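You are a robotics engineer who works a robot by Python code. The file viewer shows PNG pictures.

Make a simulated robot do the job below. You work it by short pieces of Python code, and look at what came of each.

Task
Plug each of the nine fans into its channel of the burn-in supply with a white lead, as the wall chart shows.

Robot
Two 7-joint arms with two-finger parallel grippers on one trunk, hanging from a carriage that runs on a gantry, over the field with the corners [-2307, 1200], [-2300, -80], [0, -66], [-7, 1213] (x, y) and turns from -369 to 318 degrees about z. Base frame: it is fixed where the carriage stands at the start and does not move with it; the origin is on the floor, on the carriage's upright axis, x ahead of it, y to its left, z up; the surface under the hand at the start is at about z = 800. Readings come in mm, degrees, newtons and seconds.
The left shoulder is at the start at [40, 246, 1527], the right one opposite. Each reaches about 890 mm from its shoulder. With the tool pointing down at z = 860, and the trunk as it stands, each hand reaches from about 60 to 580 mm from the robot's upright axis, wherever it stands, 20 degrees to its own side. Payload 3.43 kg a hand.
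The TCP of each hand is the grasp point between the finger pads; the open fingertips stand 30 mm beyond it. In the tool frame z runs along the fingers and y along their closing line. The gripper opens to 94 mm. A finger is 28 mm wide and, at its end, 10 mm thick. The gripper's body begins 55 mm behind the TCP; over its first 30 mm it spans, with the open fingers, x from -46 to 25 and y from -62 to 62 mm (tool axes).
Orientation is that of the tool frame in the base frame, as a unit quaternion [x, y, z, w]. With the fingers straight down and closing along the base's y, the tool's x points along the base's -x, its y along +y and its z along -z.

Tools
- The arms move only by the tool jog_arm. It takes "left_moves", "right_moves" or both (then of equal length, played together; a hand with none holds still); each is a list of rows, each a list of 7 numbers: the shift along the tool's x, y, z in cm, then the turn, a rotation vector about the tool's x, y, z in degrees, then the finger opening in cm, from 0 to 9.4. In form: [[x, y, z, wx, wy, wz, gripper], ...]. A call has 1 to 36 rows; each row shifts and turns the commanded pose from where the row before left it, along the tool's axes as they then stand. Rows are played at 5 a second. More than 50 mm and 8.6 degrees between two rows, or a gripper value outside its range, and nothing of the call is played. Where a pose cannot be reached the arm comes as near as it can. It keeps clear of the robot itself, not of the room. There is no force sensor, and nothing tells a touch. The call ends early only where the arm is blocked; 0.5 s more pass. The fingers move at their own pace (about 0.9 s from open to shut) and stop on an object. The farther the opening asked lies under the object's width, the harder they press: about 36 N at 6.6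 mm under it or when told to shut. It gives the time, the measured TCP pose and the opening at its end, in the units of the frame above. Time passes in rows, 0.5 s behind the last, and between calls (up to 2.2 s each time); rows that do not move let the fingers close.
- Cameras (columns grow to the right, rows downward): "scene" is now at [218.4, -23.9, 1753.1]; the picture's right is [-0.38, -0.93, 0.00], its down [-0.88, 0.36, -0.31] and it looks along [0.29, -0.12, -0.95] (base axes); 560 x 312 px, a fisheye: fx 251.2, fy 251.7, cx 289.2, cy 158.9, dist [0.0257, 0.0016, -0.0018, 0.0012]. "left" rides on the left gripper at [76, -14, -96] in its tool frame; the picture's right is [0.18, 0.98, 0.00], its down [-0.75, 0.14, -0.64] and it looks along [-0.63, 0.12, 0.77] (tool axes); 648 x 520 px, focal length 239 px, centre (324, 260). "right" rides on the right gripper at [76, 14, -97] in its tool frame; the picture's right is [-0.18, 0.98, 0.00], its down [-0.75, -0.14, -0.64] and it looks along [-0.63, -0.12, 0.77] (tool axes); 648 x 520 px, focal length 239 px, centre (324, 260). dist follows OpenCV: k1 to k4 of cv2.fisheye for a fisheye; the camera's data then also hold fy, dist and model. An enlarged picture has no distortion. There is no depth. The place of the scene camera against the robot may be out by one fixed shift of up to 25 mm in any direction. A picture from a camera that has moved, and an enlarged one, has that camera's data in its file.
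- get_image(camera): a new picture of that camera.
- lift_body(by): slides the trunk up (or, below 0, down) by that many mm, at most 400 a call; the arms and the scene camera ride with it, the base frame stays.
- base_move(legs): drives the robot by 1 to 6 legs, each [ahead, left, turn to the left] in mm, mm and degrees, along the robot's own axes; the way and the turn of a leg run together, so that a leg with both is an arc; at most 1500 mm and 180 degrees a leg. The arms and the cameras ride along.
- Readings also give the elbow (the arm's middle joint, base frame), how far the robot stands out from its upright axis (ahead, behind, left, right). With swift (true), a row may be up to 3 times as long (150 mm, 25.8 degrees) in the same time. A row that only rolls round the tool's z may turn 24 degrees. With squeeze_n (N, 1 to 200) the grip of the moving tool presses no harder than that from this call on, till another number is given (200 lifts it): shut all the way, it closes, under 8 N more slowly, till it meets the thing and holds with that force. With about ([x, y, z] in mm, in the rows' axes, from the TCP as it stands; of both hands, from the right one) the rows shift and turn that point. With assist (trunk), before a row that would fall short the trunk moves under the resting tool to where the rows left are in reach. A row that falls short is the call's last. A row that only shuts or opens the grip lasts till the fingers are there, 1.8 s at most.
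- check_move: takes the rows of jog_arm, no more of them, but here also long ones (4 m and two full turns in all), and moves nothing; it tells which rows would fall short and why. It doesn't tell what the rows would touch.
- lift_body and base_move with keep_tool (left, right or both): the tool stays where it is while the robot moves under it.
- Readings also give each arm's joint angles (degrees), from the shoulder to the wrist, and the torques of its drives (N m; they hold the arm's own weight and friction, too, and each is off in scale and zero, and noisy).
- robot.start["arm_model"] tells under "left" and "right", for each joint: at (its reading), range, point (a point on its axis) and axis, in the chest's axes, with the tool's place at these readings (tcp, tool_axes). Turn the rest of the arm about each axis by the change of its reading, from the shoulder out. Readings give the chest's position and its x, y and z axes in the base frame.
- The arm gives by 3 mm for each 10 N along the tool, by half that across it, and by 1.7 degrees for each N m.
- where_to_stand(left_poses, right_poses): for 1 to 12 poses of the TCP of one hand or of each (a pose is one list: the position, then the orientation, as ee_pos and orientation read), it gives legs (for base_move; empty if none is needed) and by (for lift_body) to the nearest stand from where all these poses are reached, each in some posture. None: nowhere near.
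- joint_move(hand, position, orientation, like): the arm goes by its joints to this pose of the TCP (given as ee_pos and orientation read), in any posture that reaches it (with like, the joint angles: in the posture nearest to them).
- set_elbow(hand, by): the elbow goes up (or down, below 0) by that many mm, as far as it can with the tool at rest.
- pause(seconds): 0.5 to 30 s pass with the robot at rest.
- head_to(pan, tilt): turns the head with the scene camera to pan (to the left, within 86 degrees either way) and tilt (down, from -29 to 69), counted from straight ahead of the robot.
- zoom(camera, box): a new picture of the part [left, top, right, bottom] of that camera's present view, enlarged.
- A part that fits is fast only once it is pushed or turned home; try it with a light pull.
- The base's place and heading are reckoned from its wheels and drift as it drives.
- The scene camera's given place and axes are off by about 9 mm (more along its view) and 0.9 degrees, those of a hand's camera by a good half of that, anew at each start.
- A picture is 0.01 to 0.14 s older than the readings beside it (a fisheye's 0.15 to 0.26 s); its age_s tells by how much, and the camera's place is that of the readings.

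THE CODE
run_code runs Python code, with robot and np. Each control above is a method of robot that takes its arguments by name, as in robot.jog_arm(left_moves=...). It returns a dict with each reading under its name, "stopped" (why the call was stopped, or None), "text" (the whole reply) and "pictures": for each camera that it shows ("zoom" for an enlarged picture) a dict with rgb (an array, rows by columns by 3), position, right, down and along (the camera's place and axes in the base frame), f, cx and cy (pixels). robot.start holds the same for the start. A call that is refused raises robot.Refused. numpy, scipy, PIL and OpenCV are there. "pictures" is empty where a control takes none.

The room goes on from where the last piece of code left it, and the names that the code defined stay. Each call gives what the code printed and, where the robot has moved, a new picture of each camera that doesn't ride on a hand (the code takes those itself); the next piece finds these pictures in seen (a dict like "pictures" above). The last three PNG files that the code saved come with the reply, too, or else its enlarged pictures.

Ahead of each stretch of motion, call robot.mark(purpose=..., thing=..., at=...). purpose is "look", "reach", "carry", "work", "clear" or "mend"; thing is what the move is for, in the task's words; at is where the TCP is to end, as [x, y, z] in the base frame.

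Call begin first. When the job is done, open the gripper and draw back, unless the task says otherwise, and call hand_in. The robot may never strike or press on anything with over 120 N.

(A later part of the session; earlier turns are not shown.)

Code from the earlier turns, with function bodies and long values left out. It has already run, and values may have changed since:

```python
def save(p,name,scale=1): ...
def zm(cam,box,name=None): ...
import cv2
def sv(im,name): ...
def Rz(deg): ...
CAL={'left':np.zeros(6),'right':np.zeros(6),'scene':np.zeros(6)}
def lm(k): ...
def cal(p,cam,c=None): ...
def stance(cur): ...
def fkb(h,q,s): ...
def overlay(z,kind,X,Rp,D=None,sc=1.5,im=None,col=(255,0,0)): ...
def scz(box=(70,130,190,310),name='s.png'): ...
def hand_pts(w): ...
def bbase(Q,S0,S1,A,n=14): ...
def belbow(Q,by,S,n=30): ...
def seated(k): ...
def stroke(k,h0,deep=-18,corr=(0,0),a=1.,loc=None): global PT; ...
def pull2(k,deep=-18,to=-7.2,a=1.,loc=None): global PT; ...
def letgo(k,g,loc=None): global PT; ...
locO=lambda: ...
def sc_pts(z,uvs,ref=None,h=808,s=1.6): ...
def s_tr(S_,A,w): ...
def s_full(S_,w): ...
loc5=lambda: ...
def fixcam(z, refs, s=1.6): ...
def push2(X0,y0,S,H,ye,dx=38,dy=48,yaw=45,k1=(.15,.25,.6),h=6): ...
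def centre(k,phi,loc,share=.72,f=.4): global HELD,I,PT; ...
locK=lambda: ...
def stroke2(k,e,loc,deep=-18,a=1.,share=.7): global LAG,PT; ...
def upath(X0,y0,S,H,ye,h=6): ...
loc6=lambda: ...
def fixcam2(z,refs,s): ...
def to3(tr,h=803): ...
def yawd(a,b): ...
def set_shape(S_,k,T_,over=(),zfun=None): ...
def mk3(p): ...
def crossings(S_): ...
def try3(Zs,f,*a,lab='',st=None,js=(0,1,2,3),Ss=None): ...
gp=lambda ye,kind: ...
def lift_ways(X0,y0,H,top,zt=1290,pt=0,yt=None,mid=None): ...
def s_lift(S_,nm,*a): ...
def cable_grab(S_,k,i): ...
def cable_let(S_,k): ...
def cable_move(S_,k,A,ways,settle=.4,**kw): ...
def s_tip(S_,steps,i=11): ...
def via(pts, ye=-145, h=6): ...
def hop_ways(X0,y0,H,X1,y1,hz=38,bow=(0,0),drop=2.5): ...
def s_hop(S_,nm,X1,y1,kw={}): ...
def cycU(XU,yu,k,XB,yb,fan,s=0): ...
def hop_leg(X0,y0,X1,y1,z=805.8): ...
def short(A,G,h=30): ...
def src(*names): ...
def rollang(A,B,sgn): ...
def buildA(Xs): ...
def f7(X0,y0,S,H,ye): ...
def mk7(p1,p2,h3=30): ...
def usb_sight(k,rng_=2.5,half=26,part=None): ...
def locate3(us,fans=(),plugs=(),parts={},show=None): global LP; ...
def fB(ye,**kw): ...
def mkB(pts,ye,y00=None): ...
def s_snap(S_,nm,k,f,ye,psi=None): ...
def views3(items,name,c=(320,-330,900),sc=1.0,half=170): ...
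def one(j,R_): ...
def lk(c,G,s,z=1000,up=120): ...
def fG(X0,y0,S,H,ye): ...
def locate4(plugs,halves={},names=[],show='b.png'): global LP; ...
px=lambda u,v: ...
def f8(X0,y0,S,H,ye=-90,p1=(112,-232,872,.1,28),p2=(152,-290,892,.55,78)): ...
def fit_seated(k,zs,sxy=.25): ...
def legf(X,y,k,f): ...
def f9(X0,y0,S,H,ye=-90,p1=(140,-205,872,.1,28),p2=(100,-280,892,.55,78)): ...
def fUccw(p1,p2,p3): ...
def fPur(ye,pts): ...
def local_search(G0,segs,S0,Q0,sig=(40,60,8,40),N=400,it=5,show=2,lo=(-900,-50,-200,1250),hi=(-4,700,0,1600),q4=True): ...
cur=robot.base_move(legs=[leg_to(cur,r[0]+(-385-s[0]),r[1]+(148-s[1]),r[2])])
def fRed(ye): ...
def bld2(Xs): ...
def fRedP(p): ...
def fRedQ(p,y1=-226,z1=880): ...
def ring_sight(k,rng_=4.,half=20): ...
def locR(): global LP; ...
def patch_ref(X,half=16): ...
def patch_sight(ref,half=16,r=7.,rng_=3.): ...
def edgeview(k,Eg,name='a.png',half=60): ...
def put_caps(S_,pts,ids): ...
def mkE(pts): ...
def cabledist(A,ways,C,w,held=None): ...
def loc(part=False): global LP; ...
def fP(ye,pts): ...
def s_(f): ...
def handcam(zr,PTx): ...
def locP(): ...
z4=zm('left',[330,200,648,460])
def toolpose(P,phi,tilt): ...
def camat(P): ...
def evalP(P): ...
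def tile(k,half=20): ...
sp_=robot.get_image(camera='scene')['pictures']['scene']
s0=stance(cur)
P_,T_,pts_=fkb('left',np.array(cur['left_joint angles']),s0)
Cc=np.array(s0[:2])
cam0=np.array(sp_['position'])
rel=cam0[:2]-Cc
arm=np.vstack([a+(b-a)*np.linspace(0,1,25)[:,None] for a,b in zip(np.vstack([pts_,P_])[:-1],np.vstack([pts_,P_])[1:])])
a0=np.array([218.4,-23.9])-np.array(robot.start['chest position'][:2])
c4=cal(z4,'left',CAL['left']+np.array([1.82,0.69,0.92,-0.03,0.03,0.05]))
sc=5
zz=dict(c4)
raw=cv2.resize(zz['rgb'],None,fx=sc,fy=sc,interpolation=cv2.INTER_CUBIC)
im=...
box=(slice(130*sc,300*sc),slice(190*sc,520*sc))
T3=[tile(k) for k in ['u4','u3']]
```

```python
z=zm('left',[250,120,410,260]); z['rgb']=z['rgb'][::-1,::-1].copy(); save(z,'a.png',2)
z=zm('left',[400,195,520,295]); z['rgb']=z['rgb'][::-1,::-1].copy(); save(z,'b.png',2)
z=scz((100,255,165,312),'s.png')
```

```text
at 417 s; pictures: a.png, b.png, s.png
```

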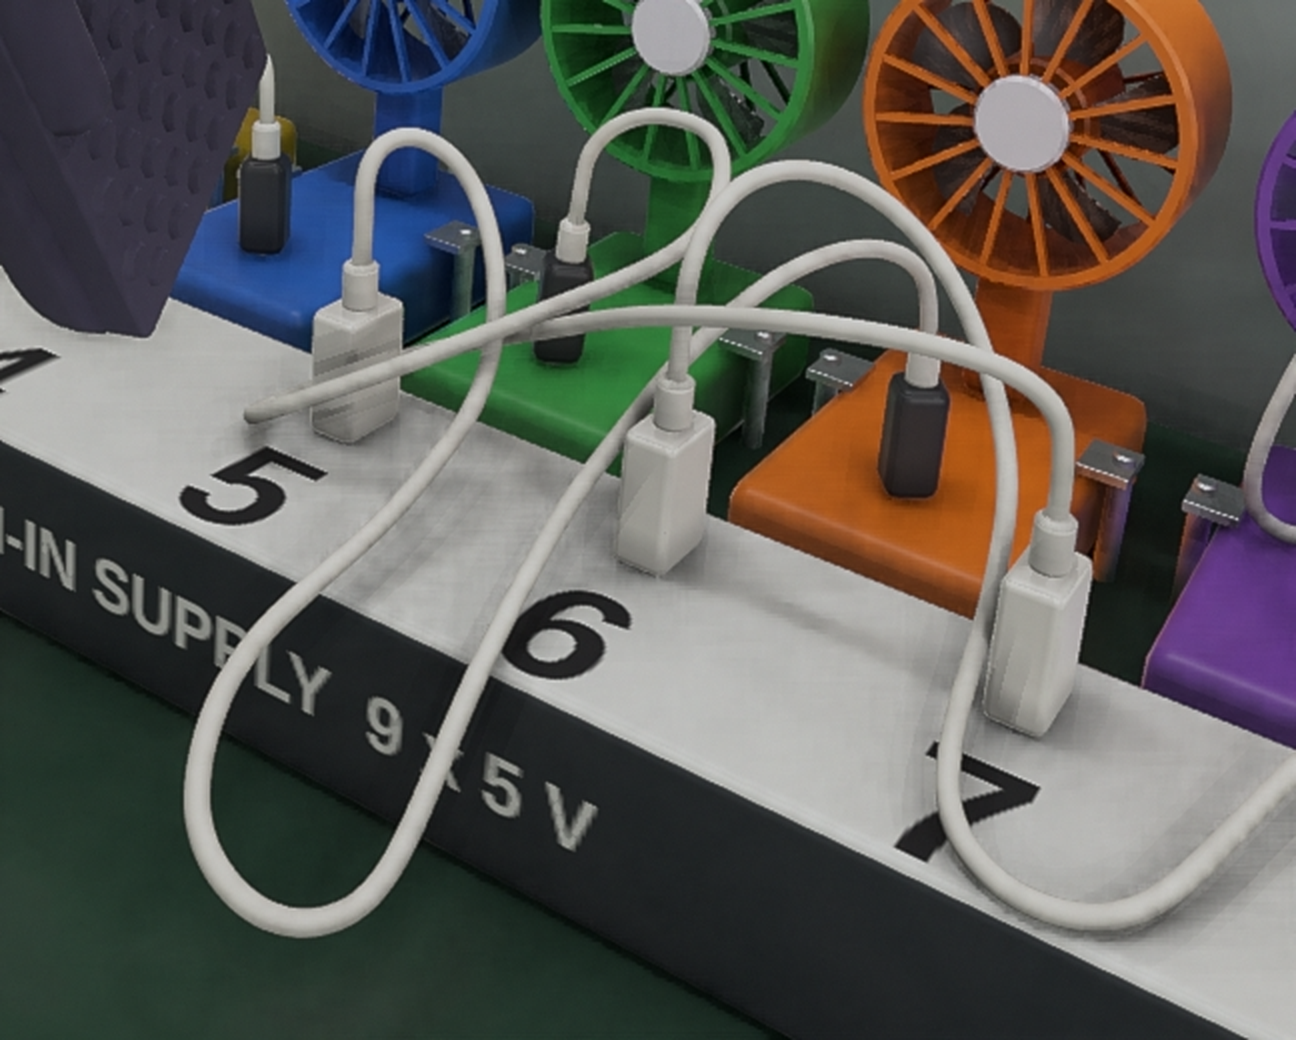

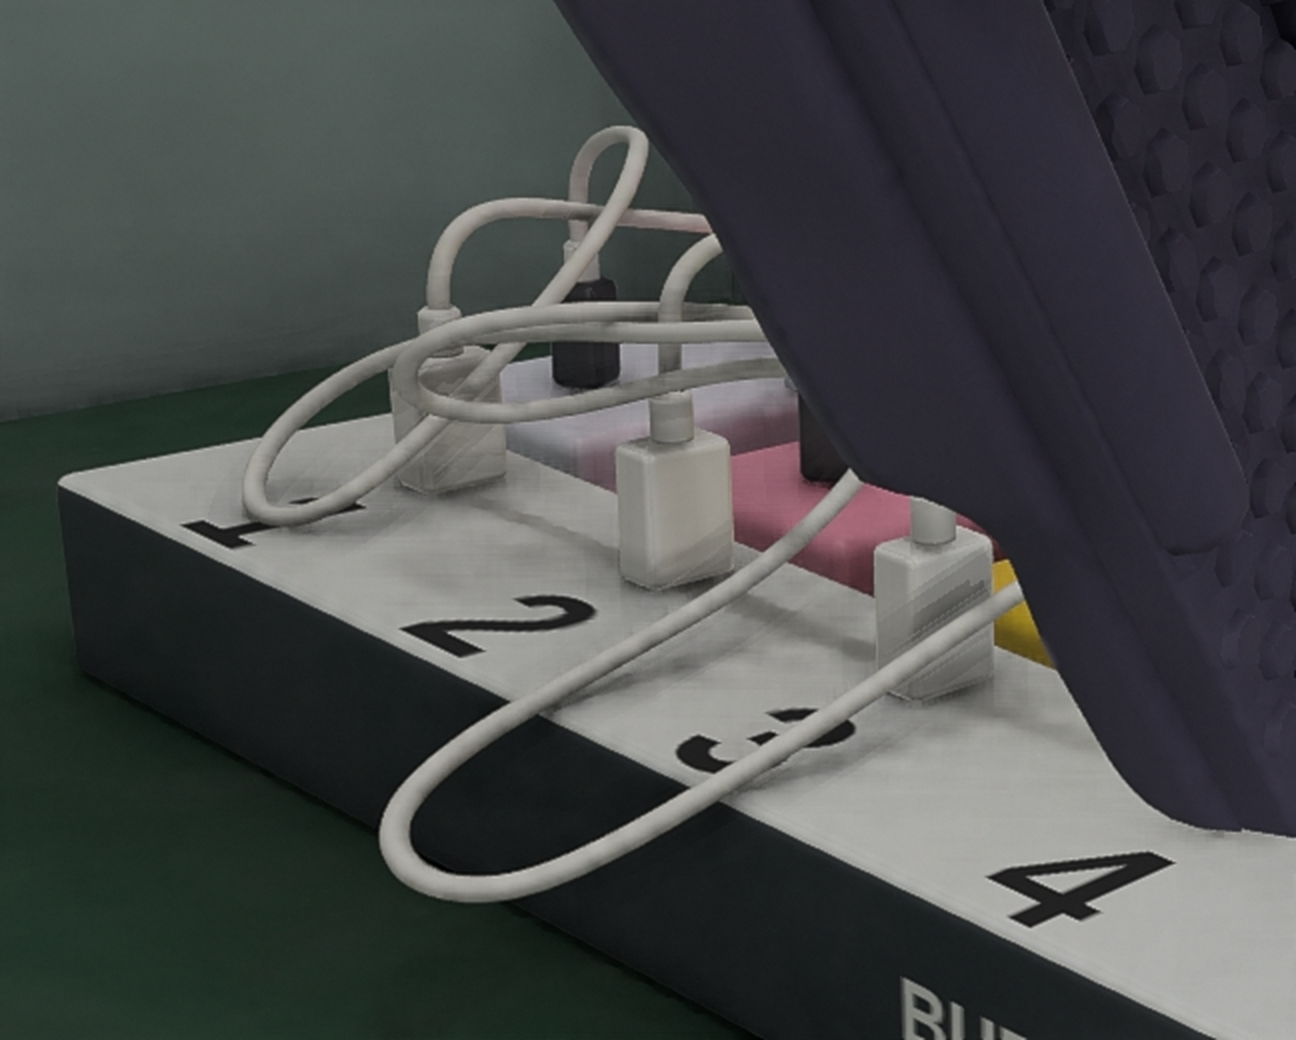

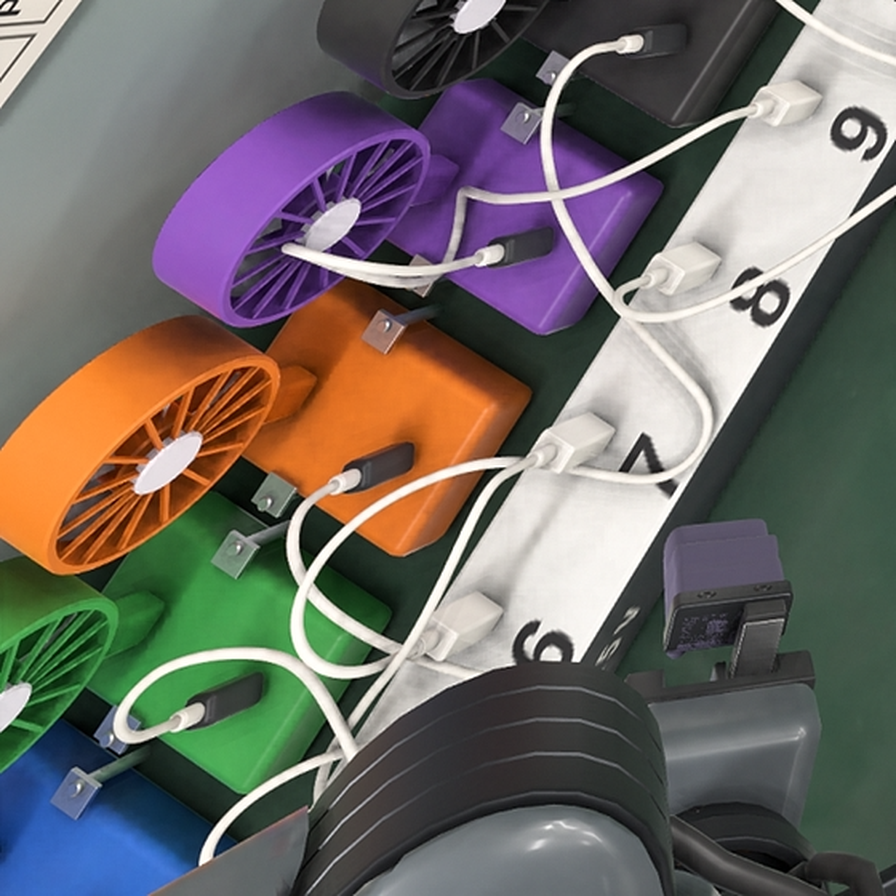

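Request:
hand_in()

```text
Handed in.
```

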